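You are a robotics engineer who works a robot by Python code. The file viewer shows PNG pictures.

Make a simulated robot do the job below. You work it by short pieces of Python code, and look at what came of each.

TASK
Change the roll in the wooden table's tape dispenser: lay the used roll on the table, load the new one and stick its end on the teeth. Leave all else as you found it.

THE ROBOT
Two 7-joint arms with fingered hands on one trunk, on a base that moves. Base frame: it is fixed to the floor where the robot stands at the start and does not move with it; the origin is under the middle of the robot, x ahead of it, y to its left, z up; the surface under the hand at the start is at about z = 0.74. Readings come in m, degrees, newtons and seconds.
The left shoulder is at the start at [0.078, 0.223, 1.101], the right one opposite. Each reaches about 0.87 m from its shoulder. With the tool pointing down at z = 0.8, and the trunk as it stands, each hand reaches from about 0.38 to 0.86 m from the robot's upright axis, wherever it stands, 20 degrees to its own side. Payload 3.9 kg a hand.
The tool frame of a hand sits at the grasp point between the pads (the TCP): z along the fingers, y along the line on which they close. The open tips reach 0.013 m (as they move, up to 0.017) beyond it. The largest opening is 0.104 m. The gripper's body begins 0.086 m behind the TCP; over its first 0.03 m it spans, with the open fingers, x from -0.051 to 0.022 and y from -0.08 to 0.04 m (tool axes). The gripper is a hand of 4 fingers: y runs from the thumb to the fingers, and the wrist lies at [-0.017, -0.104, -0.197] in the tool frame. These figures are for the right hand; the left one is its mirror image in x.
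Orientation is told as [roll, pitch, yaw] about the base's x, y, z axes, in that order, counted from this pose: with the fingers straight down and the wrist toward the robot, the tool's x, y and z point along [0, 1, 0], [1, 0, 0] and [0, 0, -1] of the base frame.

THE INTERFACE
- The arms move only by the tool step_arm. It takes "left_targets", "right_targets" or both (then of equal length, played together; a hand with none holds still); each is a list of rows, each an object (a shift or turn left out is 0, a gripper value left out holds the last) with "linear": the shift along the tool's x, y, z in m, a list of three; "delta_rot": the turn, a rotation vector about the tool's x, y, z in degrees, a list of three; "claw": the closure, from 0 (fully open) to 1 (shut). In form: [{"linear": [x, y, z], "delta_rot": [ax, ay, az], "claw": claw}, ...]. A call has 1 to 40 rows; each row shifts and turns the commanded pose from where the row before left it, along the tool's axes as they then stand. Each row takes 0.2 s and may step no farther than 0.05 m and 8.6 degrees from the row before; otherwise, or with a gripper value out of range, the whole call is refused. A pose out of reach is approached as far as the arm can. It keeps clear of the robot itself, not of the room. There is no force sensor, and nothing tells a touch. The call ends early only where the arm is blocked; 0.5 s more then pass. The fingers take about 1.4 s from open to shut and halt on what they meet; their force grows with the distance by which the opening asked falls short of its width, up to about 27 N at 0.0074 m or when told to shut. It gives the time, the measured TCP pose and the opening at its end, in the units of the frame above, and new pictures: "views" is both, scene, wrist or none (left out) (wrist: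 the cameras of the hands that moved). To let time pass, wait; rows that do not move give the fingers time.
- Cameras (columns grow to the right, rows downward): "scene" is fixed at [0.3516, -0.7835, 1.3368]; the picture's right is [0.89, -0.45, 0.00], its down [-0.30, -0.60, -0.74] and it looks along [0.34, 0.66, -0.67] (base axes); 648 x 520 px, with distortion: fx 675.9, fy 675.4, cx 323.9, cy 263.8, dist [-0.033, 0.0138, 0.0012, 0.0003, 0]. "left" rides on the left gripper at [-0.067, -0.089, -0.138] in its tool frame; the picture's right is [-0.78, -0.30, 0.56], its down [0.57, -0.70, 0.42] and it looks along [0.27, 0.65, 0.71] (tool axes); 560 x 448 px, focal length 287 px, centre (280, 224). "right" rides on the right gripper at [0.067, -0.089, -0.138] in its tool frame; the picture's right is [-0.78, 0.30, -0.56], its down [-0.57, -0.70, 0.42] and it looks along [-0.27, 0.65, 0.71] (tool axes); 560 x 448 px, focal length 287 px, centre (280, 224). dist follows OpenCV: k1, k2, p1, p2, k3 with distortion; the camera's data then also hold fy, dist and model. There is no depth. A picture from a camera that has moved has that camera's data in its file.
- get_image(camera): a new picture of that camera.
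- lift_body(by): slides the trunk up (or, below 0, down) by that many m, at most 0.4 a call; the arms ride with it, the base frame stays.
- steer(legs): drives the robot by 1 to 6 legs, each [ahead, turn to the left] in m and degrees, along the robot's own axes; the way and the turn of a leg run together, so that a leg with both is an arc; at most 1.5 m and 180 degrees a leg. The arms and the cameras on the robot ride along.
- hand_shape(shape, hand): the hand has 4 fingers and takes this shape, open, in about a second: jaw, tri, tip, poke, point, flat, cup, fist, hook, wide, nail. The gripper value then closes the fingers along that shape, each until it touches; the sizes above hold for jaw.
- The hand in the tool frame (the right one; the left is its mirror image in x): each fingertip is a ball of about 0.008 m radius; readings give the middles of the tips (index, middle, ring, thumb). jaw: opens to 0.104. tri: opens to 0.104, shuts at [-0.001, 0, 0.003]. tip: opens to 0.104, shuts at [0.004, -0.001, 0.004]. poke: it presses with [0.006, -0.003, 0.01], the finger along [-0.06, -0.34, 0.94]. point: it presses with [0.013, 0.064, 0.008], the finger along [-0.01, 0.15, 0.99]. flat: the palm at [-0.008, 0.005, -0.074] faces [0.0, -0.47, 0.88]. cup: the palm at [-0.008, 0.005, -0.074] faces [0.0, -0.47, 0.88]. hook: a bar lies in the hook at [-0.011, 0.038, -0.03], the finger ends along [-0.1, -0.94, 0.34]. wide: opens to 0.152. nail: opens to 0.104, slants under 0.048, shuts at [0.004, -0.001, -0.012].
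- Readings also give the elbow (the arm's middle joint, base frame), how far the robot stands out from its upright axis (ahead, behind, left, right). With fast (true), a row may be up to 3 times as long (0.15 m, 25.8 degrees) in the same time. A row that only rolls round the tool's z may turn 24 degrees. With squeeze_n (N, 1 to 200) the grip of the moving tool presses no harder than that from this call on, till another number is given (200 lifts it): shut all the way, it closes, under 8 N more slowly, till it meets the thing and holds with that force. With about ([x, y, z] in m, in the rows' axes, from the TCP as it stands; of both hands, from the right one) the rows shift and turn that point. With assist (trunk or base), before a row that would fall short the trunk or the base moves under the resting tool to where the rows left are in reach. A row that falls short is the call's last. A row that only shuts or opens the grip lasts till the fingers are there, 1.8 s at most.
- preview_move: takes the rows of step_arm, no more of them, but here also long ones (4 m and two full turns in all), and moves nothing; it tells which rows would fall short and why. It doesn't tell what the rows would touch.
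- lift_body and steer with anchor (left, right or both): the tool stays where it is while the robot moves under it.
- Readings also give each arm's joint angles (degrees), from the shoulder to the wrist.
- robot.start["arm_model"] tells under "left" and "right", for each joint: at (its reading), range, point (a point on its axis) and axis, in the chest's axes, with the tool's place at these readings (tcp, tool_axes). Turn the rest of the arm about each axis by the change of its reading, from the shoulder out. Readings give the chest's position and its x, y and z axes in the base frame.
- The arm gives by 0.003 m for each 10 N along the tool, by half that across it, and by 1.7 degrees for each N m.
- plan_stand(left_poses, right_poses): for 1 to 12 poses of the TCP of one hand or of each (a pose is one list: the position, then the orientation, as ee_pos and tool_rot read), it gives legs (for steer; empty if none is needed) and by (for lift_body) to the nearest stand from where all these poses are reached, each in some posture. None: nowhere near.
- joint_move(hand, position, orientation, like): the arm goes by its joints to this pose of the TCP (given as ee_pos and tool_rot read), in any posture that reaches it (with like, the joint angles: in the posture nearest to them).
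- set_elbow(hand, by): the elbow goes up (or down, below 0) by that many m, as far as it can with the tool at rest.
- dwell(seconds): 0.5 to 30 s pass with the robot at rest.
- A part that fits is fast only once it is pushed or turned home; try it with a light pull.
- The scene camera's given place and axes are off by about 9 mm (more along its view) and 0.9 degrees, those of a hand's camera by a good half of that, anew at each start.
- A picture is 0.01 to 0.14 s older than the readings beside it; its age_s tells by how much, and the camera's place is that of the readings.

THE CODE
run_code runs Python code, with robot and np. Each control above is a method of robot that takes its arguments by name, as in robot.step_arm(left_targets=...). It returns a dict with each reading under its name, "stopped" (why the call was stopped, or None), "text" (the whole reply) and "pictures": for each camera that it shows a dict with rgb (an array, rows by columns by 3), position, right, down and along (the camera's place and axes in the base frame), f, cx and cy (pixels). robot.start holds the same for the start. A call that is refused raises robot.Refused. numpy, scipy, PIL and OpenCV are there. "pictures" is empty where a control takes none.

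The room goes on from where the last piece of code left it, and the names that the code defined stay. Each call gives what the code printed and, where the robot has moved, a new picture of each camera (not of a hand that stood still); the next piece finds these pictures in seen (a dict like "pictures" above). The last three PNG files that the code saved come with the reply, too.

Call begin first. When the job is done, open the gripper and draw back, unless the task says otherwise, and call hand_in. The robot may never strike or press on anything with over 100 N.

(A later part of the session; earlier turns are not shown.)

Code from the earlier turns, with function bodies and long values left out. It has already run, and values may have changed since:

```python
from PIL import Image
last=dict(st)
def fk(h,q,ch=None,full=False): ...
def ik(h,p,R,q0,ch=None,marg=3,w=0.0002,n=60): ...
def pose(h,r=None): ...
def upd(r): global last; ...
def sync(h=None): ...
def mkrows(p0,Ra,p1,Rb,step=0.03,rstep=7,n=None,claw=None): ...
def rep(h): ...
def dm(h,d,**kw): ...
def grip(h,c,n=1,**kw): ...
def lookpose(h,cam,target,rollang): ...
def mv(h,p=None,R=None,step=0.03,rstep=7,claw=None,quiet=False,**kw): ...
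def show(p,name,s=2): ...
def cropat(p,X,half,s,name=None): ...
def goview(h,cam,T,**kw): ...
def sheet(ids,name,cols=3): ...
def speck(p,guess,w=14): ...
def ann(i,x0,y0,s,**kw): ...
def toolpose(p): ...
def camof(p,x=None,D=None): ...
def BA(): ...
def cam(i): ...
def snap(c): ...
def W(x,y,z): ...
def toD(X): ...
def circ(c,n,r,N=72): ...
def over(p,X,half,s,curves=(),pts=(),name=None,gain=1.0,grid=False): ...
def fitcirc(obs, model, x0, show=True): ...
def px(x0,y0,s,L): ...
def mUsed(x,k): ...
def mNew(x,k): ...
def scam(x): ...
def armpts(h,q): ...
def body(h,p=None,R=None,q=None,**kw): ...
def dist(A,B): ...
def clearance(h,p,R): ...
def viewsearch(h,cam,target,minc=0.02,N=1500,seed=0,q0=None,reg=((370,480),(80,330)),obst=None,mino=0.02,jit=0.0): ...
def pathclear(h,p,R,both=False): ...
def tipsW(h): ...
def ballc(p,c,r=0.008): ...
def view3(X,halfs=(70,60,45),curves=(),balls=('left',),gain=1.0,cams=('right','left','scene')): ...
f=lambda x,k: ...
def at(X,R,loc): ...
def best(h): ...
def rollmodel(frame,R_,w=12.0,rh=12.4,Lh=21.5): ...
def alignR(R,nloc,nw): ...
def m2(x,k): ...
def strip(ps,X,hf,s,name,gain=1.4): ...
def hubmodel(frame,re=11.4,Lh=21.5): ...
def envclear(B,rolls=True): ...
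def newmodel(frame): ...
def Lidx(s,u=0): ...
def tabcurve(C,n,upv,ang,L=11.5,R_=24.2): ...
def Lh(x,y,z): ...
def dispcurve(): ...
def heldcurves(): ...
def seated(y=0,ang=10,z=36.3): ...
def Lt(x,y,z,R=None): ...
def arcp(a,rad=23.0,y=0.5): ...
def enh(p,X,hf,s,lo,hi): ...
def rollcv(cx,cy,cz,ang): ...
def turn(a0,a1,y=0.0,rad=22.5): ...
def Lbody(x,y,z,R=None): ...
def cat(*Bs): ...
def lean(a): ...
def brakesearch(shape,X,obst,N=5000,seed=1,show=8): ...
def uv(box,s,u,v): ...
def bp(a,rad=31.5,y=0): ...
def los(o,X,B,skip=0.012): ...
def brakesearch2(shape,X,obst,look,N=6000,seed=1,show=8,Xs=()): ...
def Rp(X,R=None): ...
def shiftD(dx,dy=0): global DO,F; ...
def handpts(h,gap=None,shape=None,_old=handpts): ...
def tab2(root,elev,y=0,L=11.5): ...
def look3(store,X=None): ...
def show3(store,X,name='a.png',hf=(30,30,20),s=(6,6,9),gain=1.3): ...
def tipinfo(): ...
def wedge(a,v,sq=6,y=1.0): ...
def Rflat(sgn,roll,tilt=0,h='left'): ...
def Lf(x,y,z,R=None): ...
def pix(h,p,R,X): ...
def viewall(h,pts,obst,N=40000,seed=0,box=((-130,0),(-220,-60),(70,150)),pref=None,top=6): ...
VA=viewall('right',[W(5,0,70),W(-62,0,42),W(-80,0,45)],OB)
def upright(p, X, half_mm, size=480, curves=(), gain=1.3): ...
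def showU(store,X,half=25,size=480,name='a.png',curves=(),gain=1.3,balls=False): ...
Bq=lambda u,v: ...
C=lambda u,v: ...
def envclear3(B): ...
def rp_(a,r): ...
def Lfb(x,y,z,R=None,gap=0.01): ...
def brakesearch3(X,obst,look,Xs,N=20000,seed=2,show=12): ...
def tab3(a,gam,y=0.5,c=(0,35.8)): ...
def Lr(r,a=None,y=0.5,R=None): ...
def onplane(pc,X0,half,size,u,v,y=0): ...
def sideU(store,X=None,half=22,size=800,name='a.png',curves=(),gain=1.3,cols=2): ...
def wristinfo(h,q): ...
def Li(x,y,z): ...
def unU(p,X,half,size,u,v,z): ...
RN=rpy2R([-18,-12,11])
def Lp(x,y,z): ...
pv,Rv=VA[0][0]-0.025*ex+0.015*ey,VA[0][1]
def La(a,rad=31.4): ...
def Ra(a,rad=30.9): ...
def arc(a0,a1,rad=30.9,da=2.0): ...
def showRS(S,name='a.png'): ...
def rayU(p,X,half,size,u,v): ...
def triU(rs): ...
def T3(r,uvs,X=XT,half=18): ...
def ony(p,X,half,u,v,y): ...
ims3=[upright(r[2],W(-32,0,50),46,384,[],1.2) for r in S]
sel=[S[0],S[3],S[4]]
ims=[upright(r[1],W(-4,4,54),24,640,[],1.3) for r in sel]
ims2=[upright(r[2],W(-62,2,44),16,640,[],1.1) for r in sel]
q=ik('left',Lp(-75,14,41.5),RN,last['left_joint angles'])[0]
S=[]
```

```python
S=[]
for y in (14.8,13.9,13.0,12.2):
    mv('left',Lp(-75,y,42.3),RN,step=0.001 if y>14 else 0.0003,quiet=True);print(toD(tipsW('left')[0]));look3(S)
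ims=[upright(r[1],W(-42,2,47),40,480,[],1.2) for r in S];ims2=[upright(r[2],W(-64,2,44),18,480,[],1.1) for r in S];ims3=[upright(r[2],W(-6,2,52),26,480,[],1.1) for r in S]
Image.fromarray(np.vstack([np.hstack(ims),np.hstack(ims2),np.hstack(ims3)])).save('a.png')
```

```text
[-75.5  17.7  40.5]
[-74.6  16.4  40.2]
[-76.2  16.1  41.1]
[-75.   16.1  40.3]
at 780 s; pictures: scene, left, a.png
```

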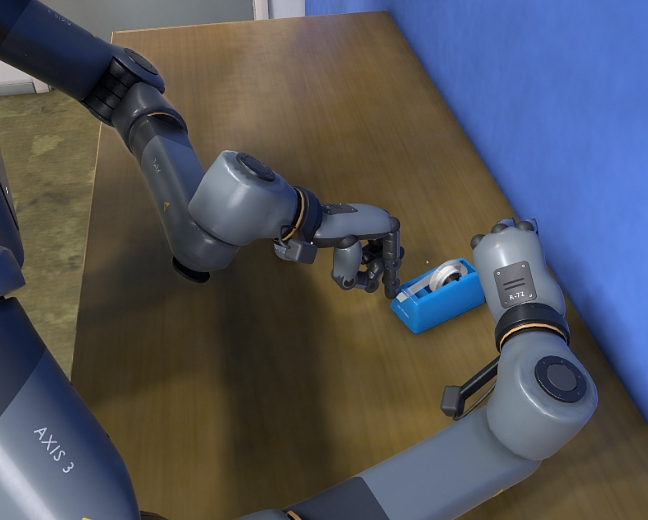

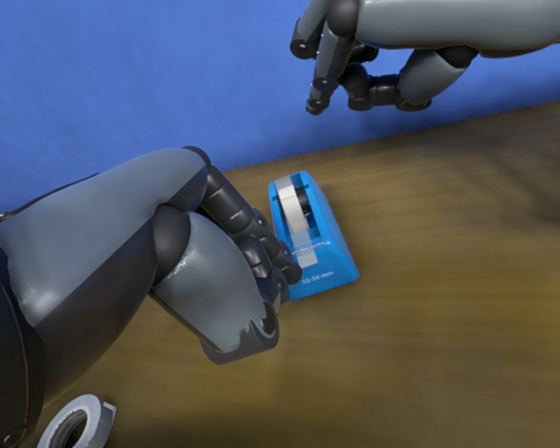

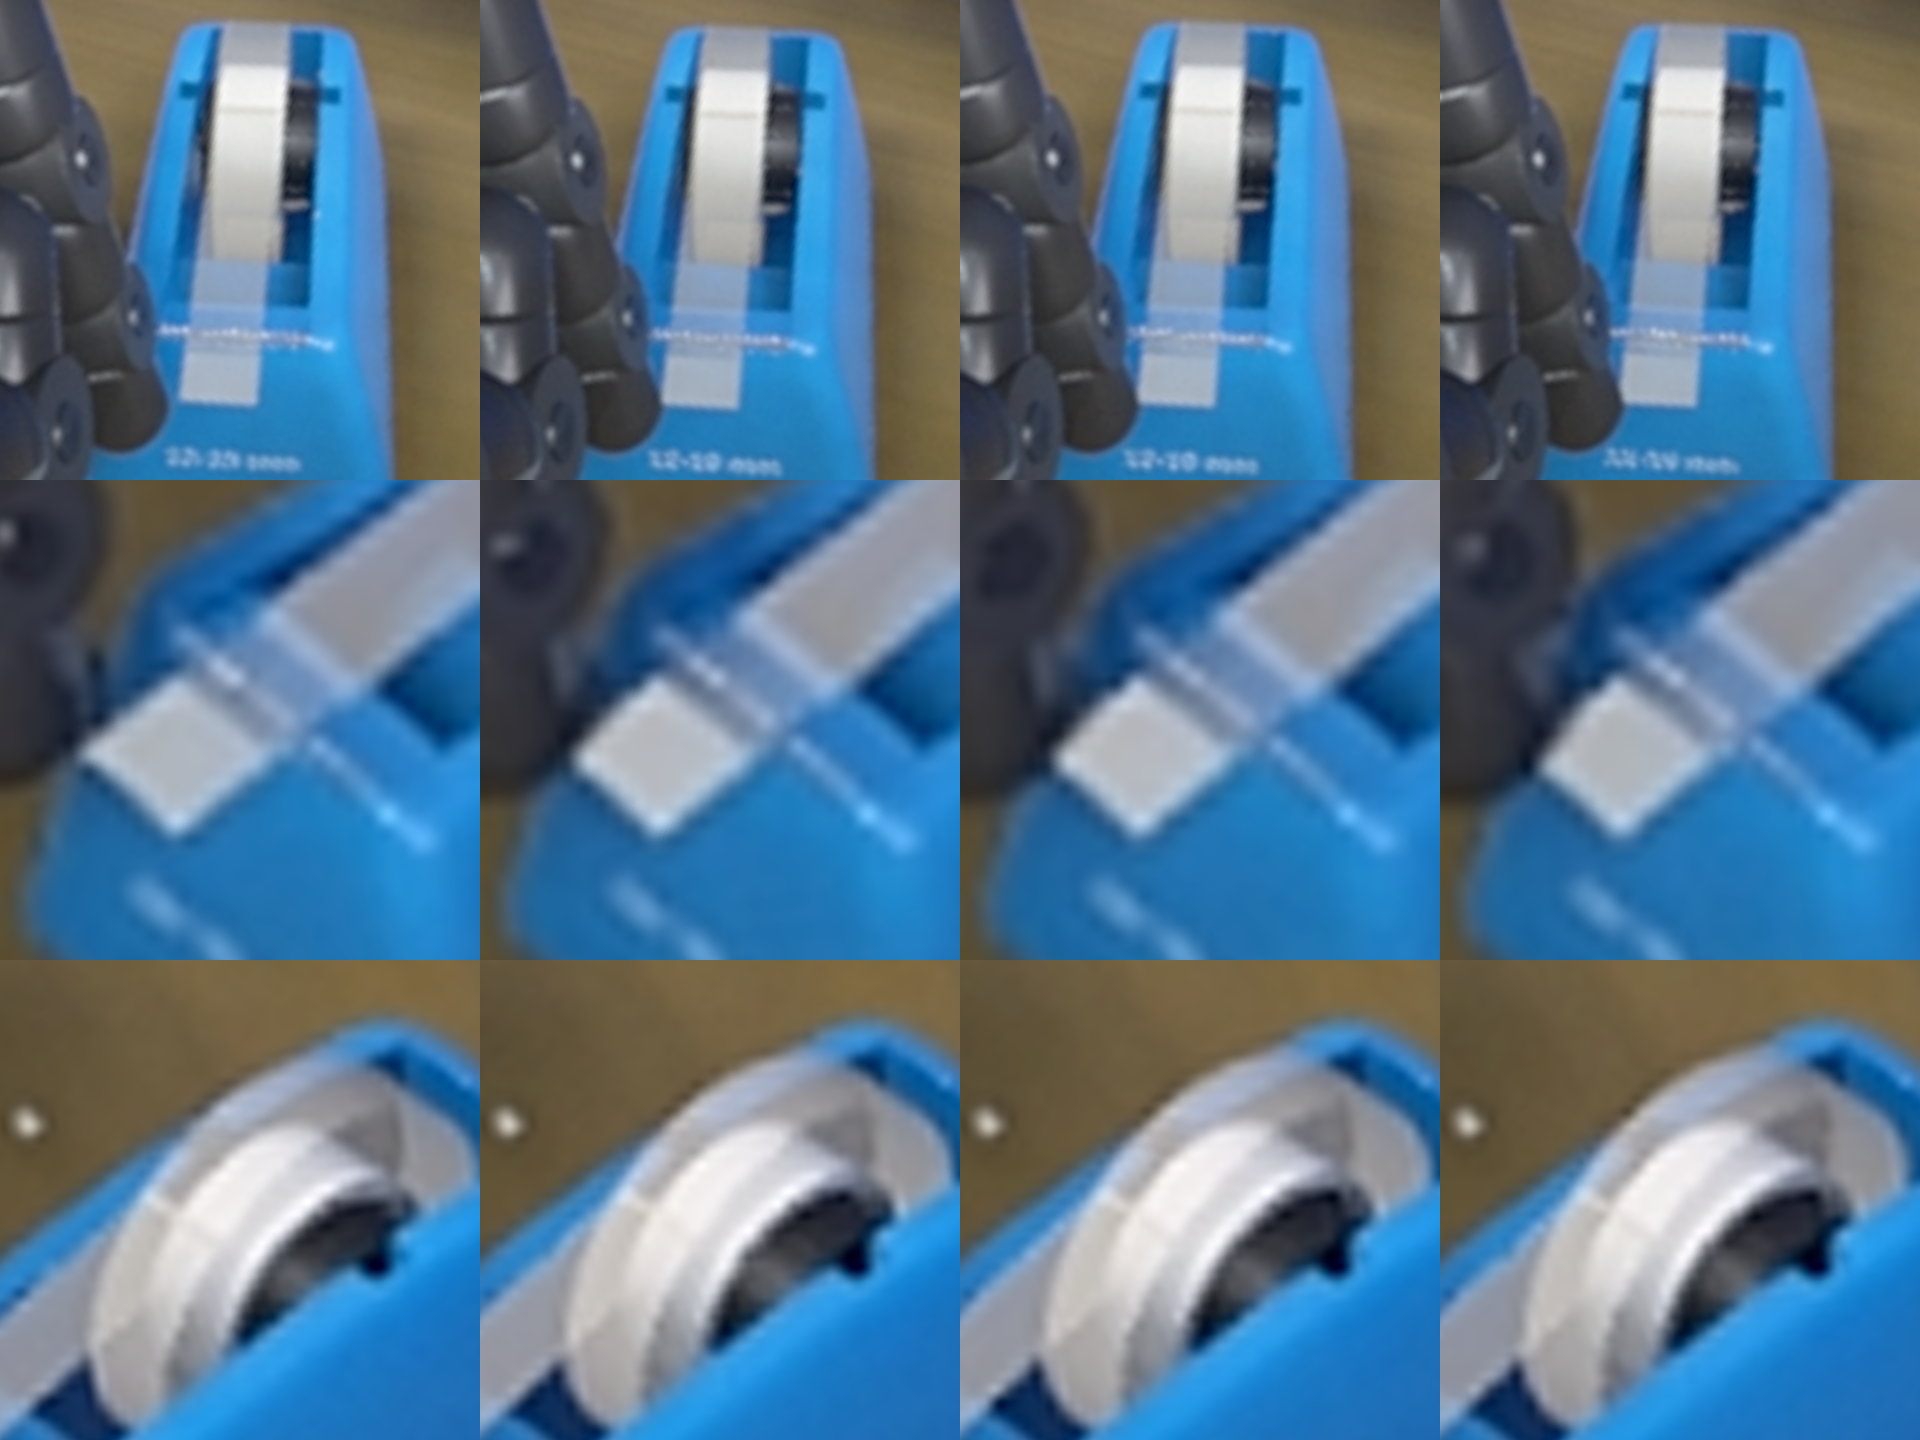

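```python
S=[S[0],S[-1]]
for y in (11.5,10.8):
    mv('left',Lp(-75,y,42.3),RN,step=0.0003);print(toD(tipsW('left')[0]));look3(S)
ims=[upright(r[1],W(-42,2,47),40,480,[],1.2) for r in S];ims2=[upright(r[2],W(-64,2,44),18,480,[],1.1) for r in S];ims3=[upright(r[2],W(-6,2,52),26,480,[],1.1) for r in S]
Image.fromarray(np.vstack([np.hstack(ims),np.hstack(ims2),np.hstack(ims3)])).save('a.png')
```

```text
left pos [ 0.6612 -0.3215  0.7811] rot [-17.8, -12.1, 11.3] gap 0.0 err mm [ 0.2  3.9 -1.8] deg [ 0.2 -0.1  0.3] q [43.8, 15.6, -79.0, 104.1, -7.2, -88.2, 108.8] t 780.6
[-74.3  15.5  39.8]
left pos [ 0.6624 -0.3229  0.7825] rot [-17.8, -12.1, 11.3] gap 0.0 err mm [ 1.3  3.2 -0.4] deg [ 0.2 -0.1  0.3] q [44.0, 15.5, -78.8, 104.0, -7.1, -88.2, 108.6] t 781.3
[-73.2  14.   41.2]
at 781 s; pictures: scene, a.png
```

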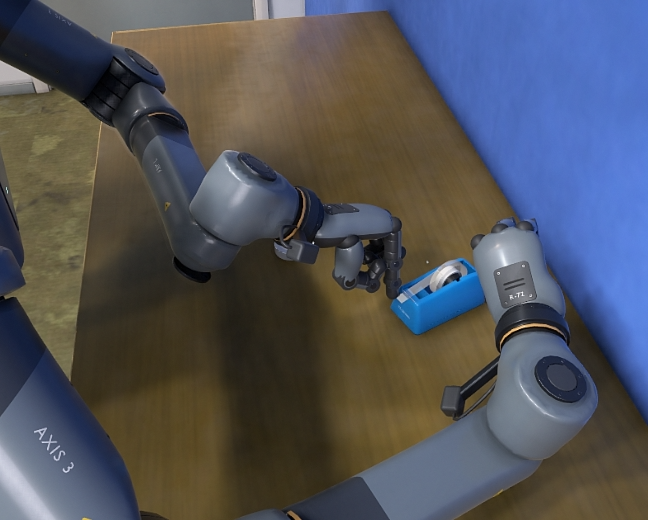

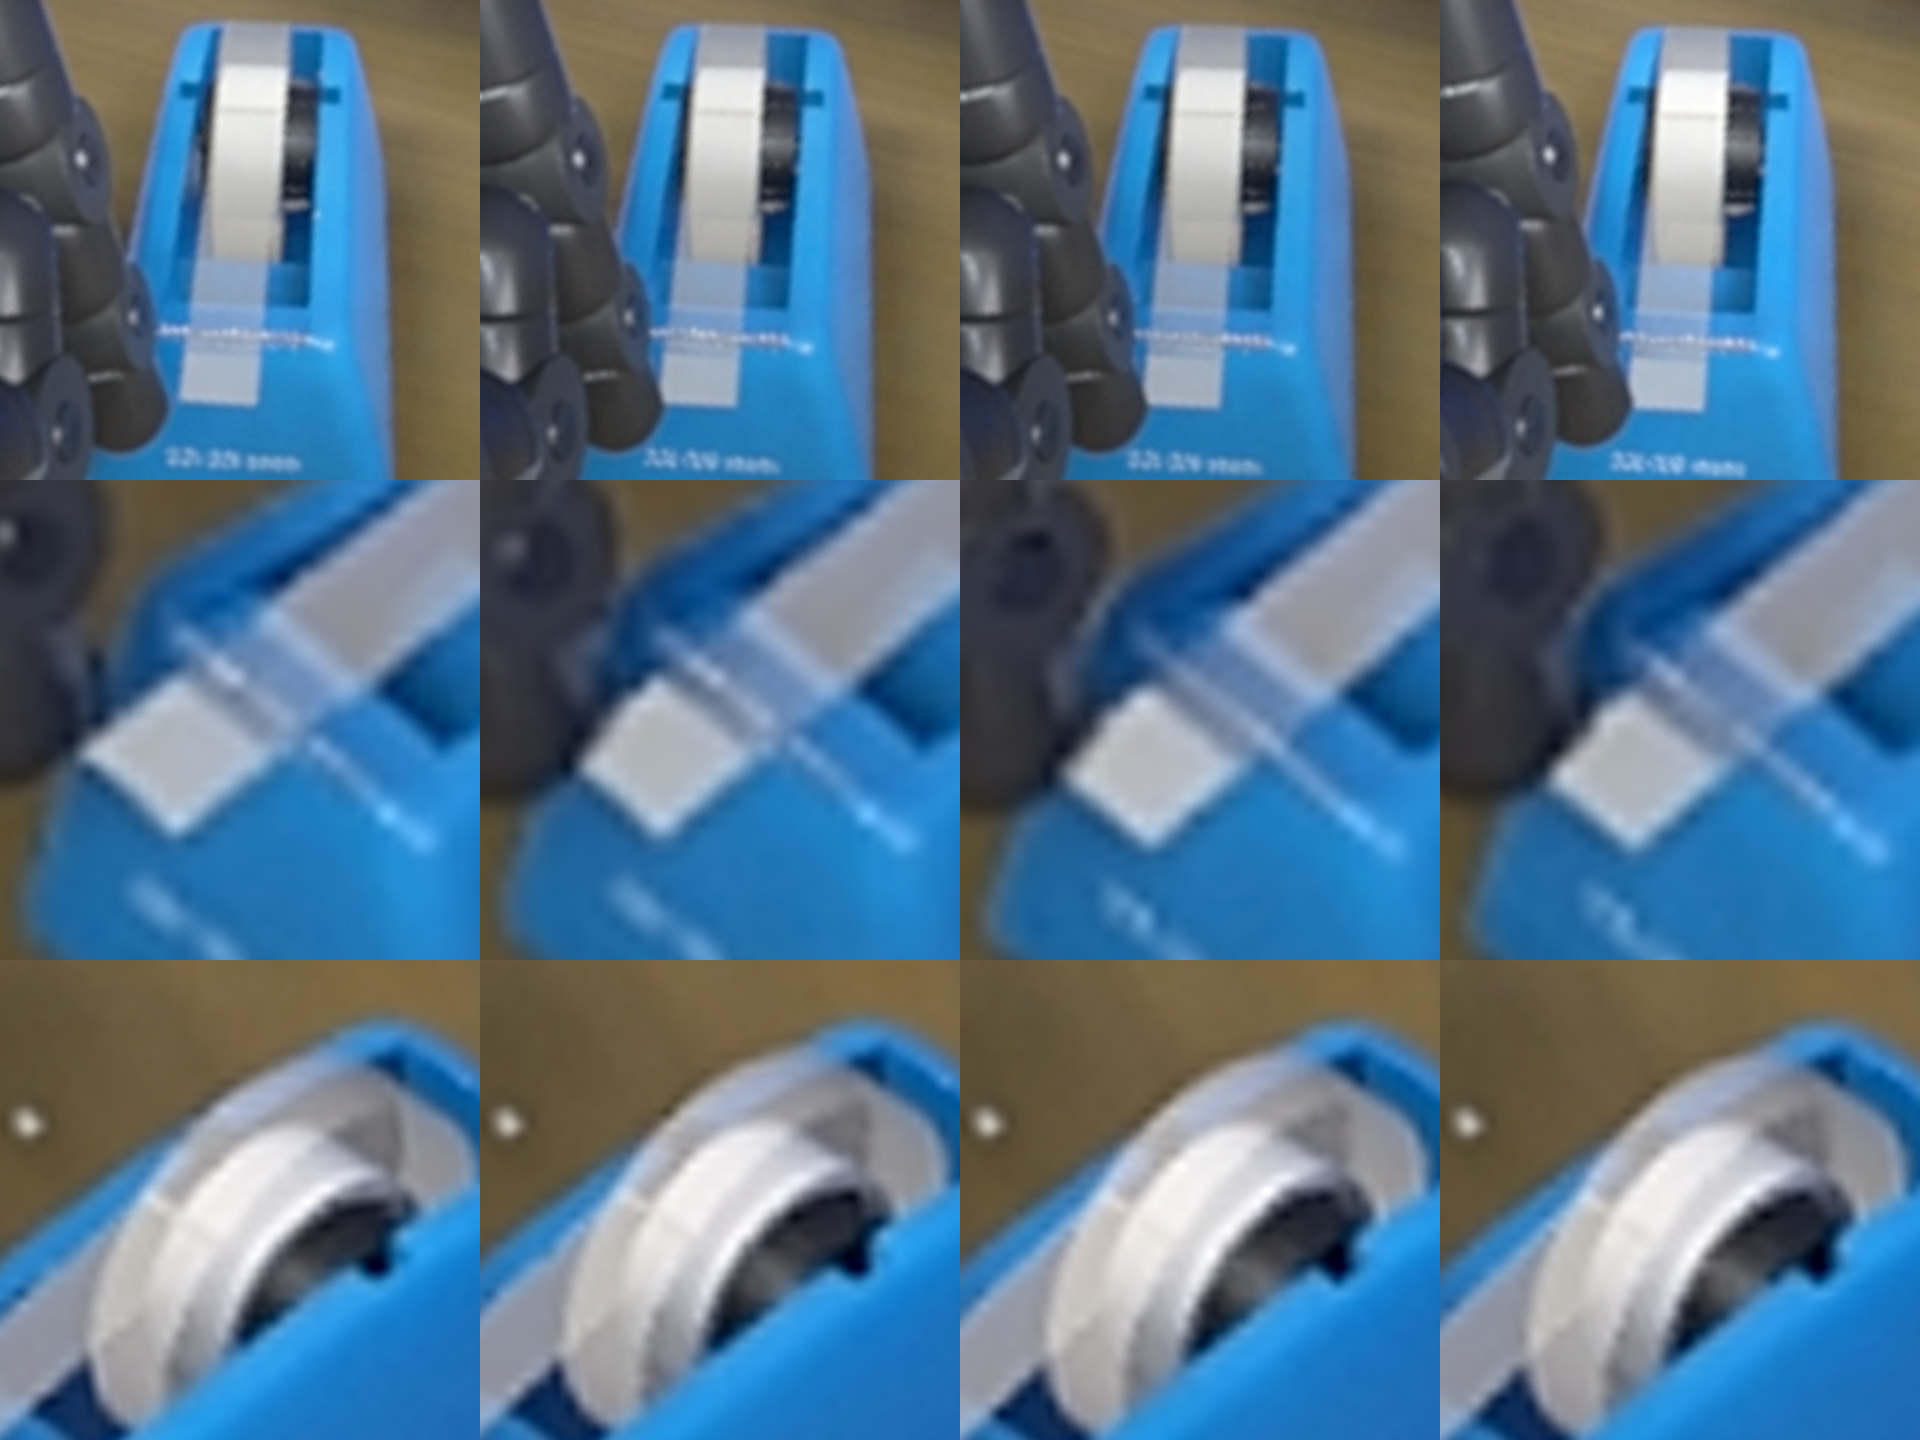

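```python
mv('left',Lp(-77,22,42.3),RN,step=0.001)
mv('left',Lp(-80,28,80),RN,step=0.004)
S=[];look3(S)
import inspect
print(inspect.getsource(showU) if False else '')
showU(S,W(-45,0,45),0.045,600,'a.png')
print(last['left']['ee_pos'] if 'left' in last else last.keys())
```

```text
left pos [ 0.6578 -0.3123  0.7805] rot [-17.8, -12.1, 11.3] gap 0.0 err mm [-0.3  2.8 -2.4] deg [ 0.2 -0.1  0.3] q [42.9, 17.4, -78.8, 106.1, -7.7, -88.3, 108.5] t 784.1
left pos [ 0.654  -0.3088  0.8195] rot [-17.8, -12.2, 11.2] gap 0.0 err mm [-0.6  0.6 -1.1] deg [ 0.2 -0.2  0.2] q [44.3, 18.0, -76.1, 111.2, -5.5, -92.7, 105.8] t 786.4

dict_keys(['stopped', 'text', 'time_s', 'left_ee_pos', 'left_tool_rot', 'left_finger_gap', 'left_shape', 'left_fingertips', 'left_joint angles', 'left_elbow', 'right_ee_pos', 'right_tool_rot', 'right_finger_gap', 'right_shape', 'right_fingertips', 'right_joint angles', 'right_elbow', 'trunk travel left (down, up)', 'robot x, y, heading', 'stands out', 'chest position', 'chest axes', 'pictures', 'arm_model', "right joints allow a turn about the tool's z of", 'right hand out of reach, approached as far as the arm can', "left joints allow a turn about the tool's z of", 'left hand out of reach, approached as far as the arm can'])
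at 786 s; pictures: scene, left, a.png
```

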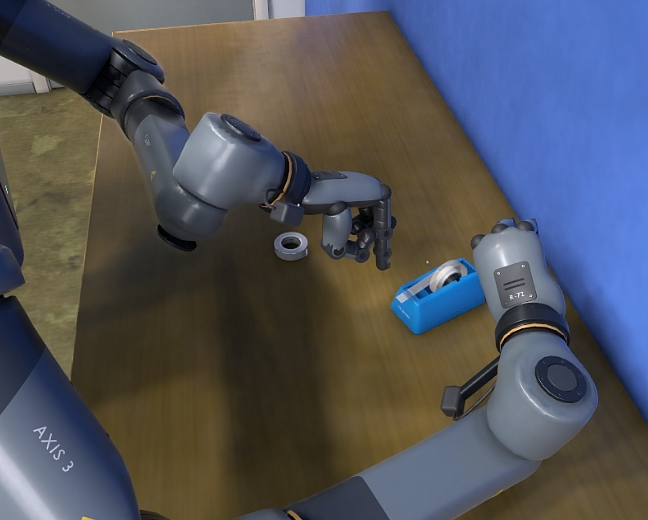

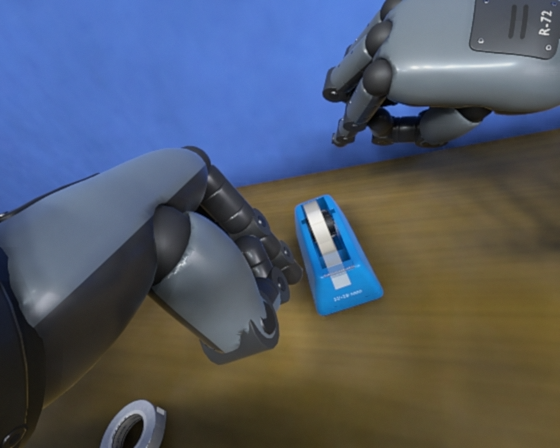

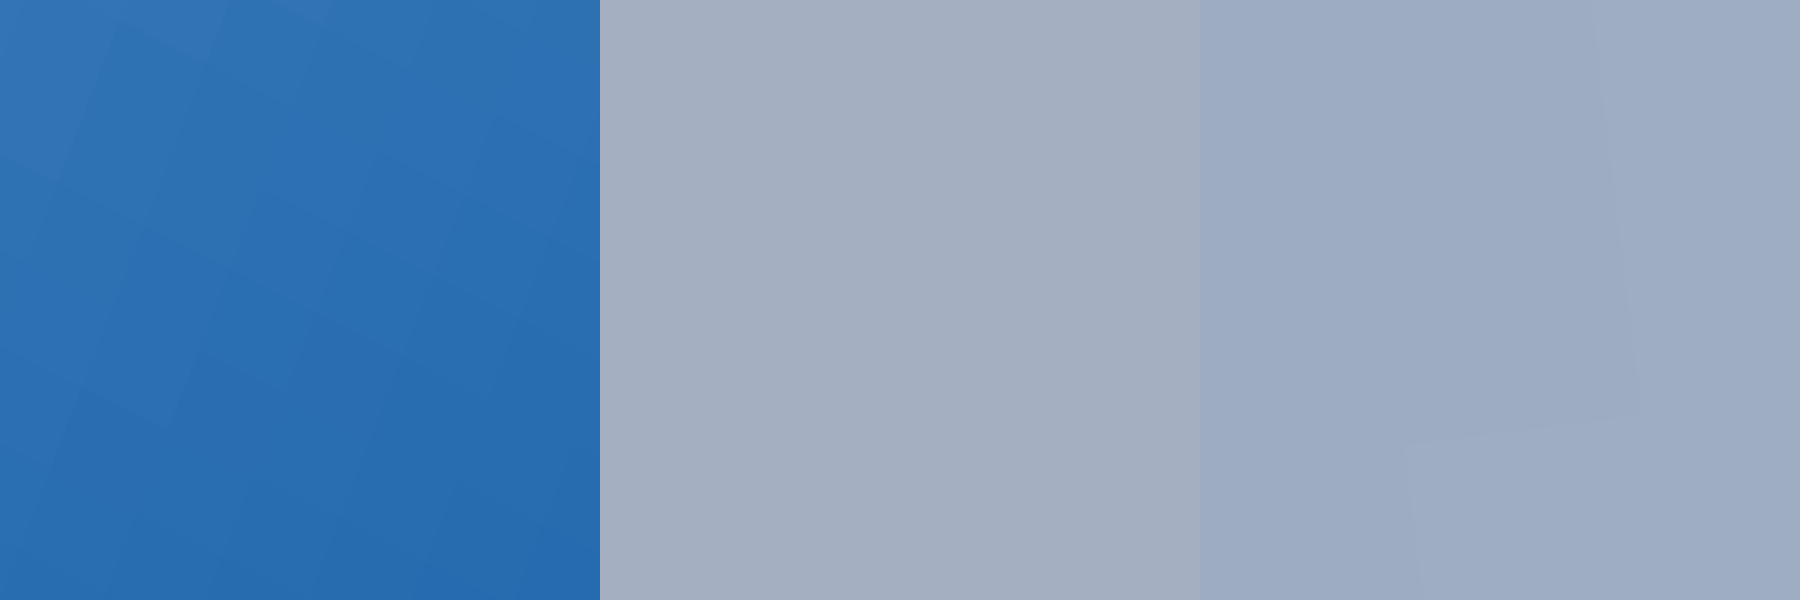

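```python
showU(S,W(-35,0,45),50,650,'a.png')
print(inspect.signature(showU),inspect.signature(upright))
```

```text
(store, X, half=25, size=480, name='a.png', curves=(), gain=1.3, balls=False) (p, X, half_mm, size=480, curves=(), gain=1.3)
at 786 s; pictures: a.png
```

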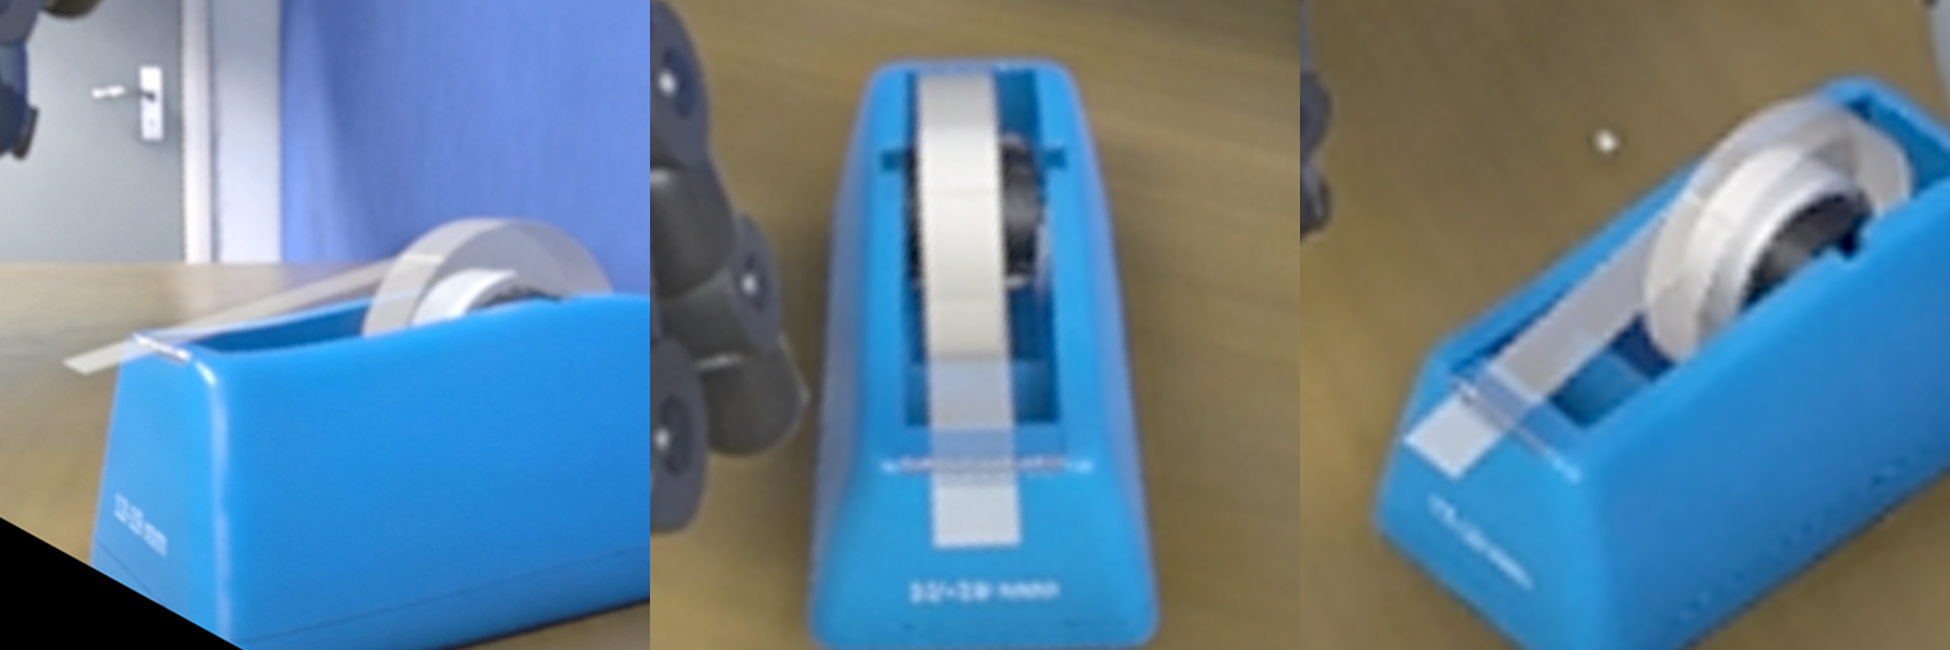

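```python
mv('left',Lp(-62,0.5,75),RN,step=0.005)
mv('left',Lp(-62,0.5,58),RN,step=0.003)
print(np.round(toD(tipsW('left')[0]),1))
S=[];look3(S)
showU(S,W(-58,0,47),25,600,'a.png')
```

```text
left pos [ 0.6745 -0.3341  0.8134] rot [-17.6, -12.2, 11.2] gap 0.0 err mm [-0.4  1.1 -2.2] deg [ 0.4 -0.1  0.3] q [46.5, 13.4, -75.4, 103.5, -4.2, -90.1, 105.7] t 788.3
left pos [ 0.6752 -0.3334  0.7975] rot [-17.8, -12.2, 11.3] gap 0.0 err mm [ 0.3  1.8 -1.1] deg [ 0.2 -0.2  0.3] q [46.1, 13.8, -77.0, 101.9, -5.0, -88.2, 107.4] t 789.7
[-61.4   2.4  56.2]
at 790 s; pictures: scene, left, a.png
```

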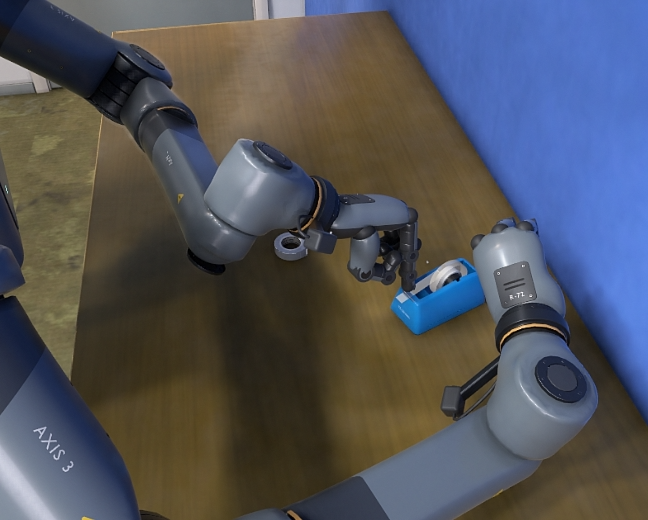

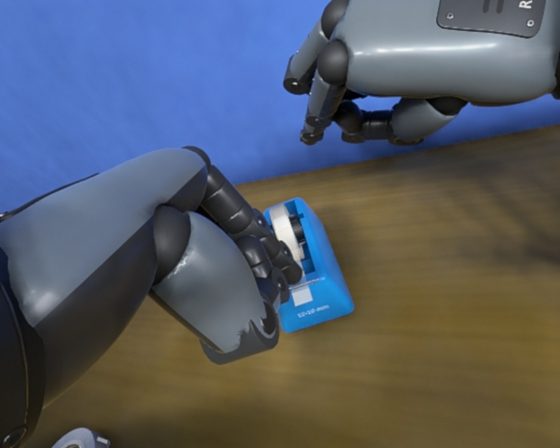

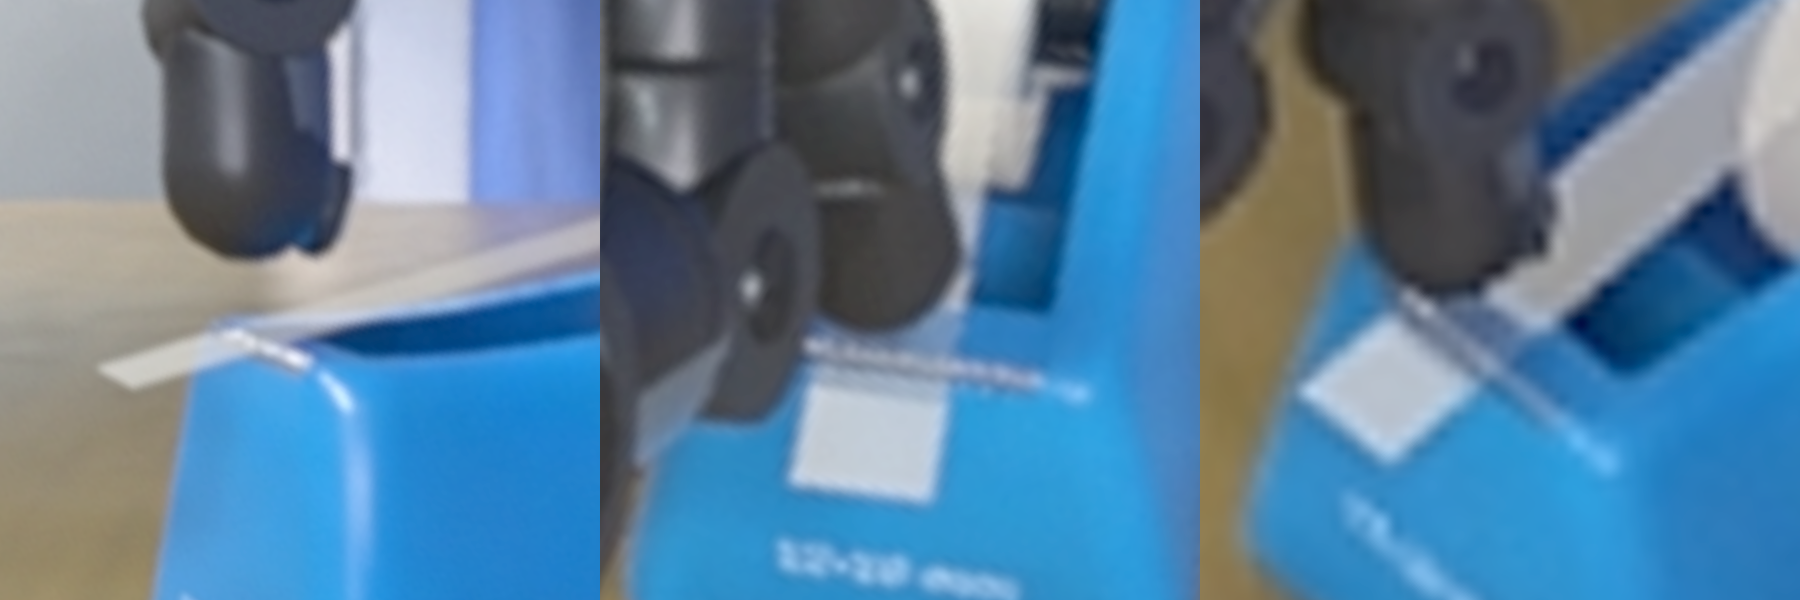

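```python
S=[]
for z in (54,52,50.5):
    mv('left',Lp(-62,0.5,z),RN,step=0.001,quiet=True)
    print(z,np.round(toD(tipsW('left')[0]),1))
    look3(S)
showU(S,W(-58,0,47),25,480,'a.png')
```

```text
54 [-60.4   3.   51.6]
52 [-60.5   2.8  51.4]
50.5 [-60.7   2.8  51.1]
at 792 s; pictures: scene, left, a.png
```

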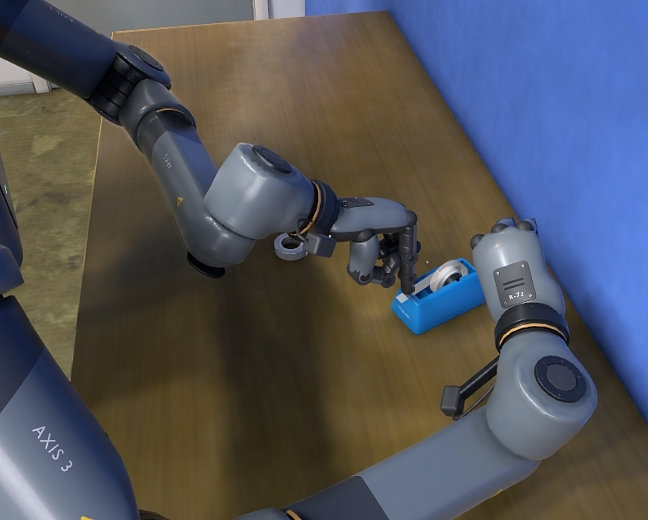

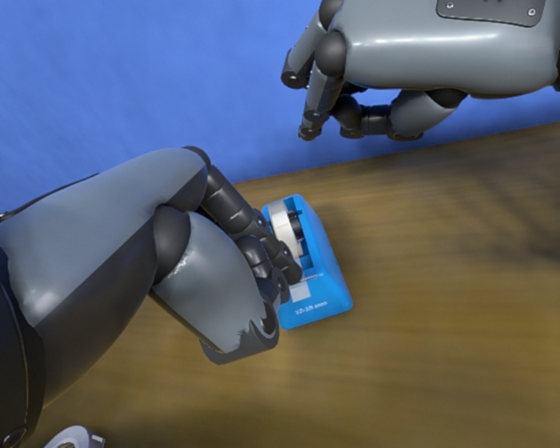

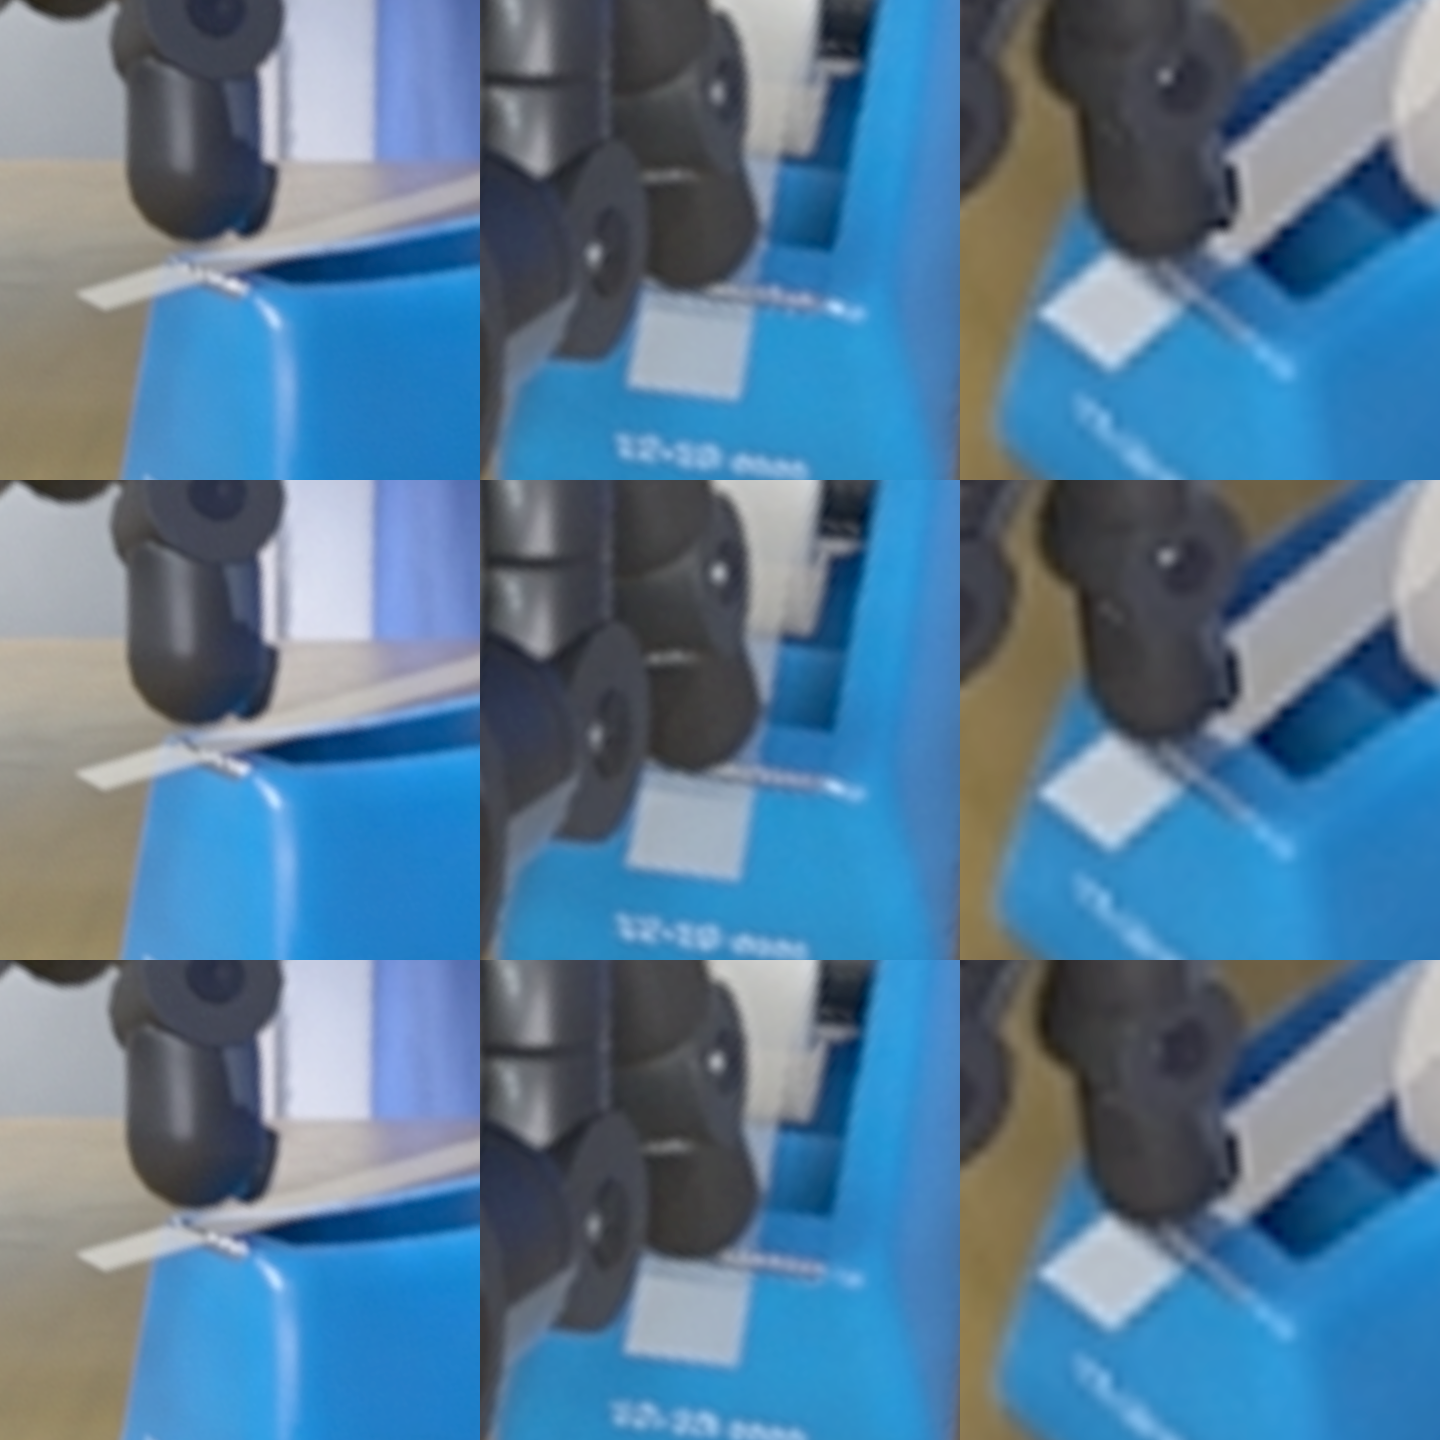

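```python
upd(robot.dwell(seconds=1.0))
mv('left',Lp(-62,0.5,60),RN,step=0.001)
mv('left',Lp(-66,0.5,85),RN,step=0.004)
mv('left',Lp(-80,28,100),RN,step=0.008)
S=[];look3(S)
showU(S,W(-35,0,45),50,650,'a.png')
```

```text
left pos [ 0.6731 -0.3322  0.7987] rot [-17.8, -12.3, 11.3] gap 0.0 err mm [-1.8  3.  -1.9] deg [ 0.2 -0.3  0.3] q [45.9, 13.7, -76.8, 102.1, -5.1, -88.4, 107.1] t 795.0
left pos [ 0.671  -0.3343  0.8237] rot [-17.8, -12.3, 11.3] gap 0.0 err mm [ 0.   1.3 -1.9] deg [ 0.2 -0.3  0.3] q [47.5, 13.6, -75.1, 105.2, -3.2, -91.8, 105.6] t 796.7
left pos [ 0.6544 -0.3086  0.8396] rot [-17.8, -12.3, 11.3] gap 0.0 err mm [-0.2  0.8 -1. ] deg [ 0.2 -0.3  0.3] q [45.3, 17.5, -74.1, 113.1, -4.0, -95.3, 104.1] t 798.1
at 798 s; pictures: scene, left, a.png
```

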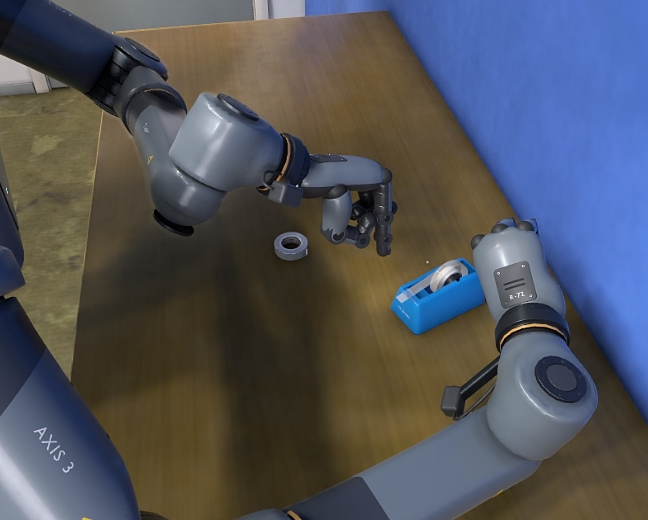

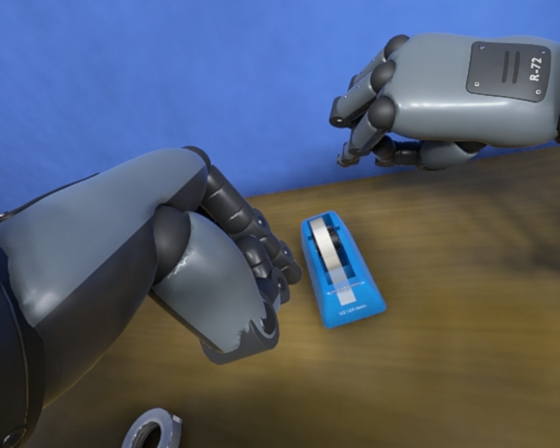

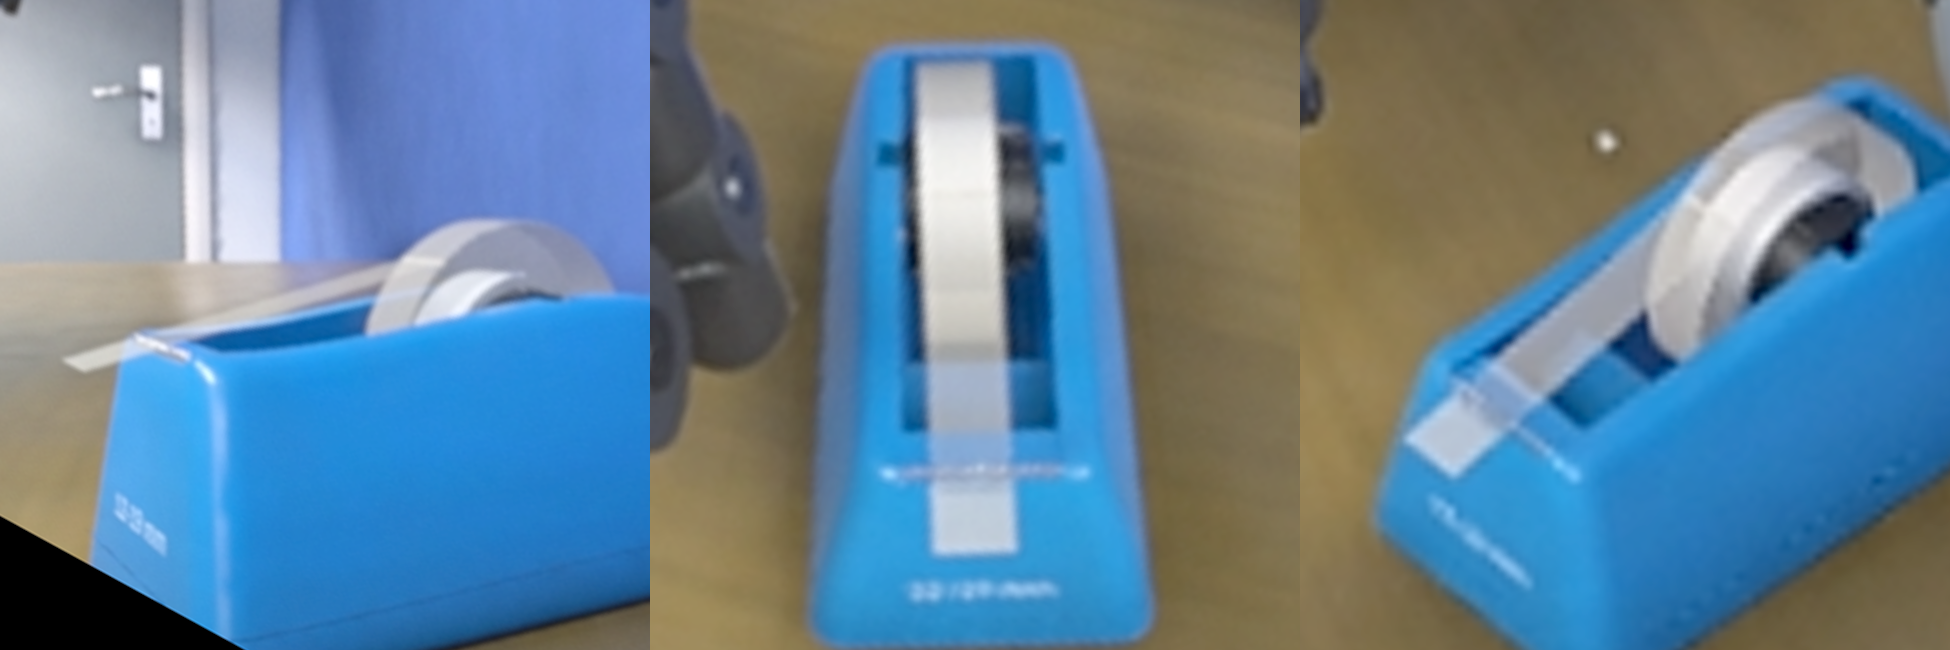

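```python
p0=robot.start['pictures']['scene']['rgb']
print(p0[258:265,424:431].astype(int).sum(2))
print(S[0][2]['rgb'][258:265,424:431].astype(int).sum(2) if isinstance(S[0],(list,tuple)) else type(S[0]))
print(last['right_ee_pos'],last['right_tool_rot'],last['left_ee_pos'])
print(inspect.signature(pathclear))
print(pathclear('left',np.array([0.64,-0.20,0.93]),RN,True))
pr=np.array(last['right_ee_pos'])
print(pathclear('right',pr+np.array([-0.02,-0.02,0.07]),Rv,True))
print(VA[0])
```

```text
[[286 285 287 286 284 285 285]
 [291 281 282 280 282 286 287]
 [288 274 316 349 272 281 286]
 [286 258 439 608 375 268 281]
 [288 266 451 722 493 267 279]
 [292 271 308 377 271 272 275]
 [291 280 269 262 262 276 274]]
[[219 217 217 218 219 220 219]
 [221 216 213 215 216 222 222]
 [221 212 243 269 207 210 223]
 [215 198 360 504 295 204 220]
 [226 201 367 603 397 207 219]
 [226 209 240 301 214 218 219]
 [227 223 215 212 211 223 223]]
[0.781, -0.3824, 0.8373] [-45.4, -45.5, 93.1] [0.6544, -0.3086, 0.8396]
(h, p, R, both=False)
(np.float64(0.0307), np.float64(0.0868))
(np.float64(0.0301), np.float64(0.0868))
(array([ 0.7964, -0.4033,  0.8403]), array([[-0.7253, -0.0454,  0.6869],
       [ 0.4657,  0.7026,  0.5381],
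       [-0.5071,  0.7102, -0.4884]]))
at 798 s; pictures: none, as the robot has not moved
```

```python
mv('left',np.array([0.64,-0.19,0.93]),RN,step=0.015)
mv('right',pr+np.array([-0.015,-0.02,0.07]),Rv,step=0.01)
print(pathclear('right',np.array([0.72,-0.48,0.94]),Rv,True))
```

```text
left pos [ 0.6388 -0.188   0.9298] rot [-17.8, -12.3, 11.3] gap 0.0 err mm [-1.2  2.  -0.2] deg [ 0.2 -0.3  0.3] q [39.9, 35.8, -59.6, 139.3, 4.3, -102.4, 94.5] t 800.6
right pos [ 0.7639 -0.4021  0.9028] rot [-45.4, -45.5, 93.0] gap 0.0 err mm [-2.1  0.3 -4.5] deg [ 0.2  0.5 -0.2] q [5.5, 48.0, -10.6, 90.1, -36.8, 49.9, 54.8] t 802.6
(np.float64(0.0989), np.float64(0.2044))
at 803 s; pictures: scene, right, left
```

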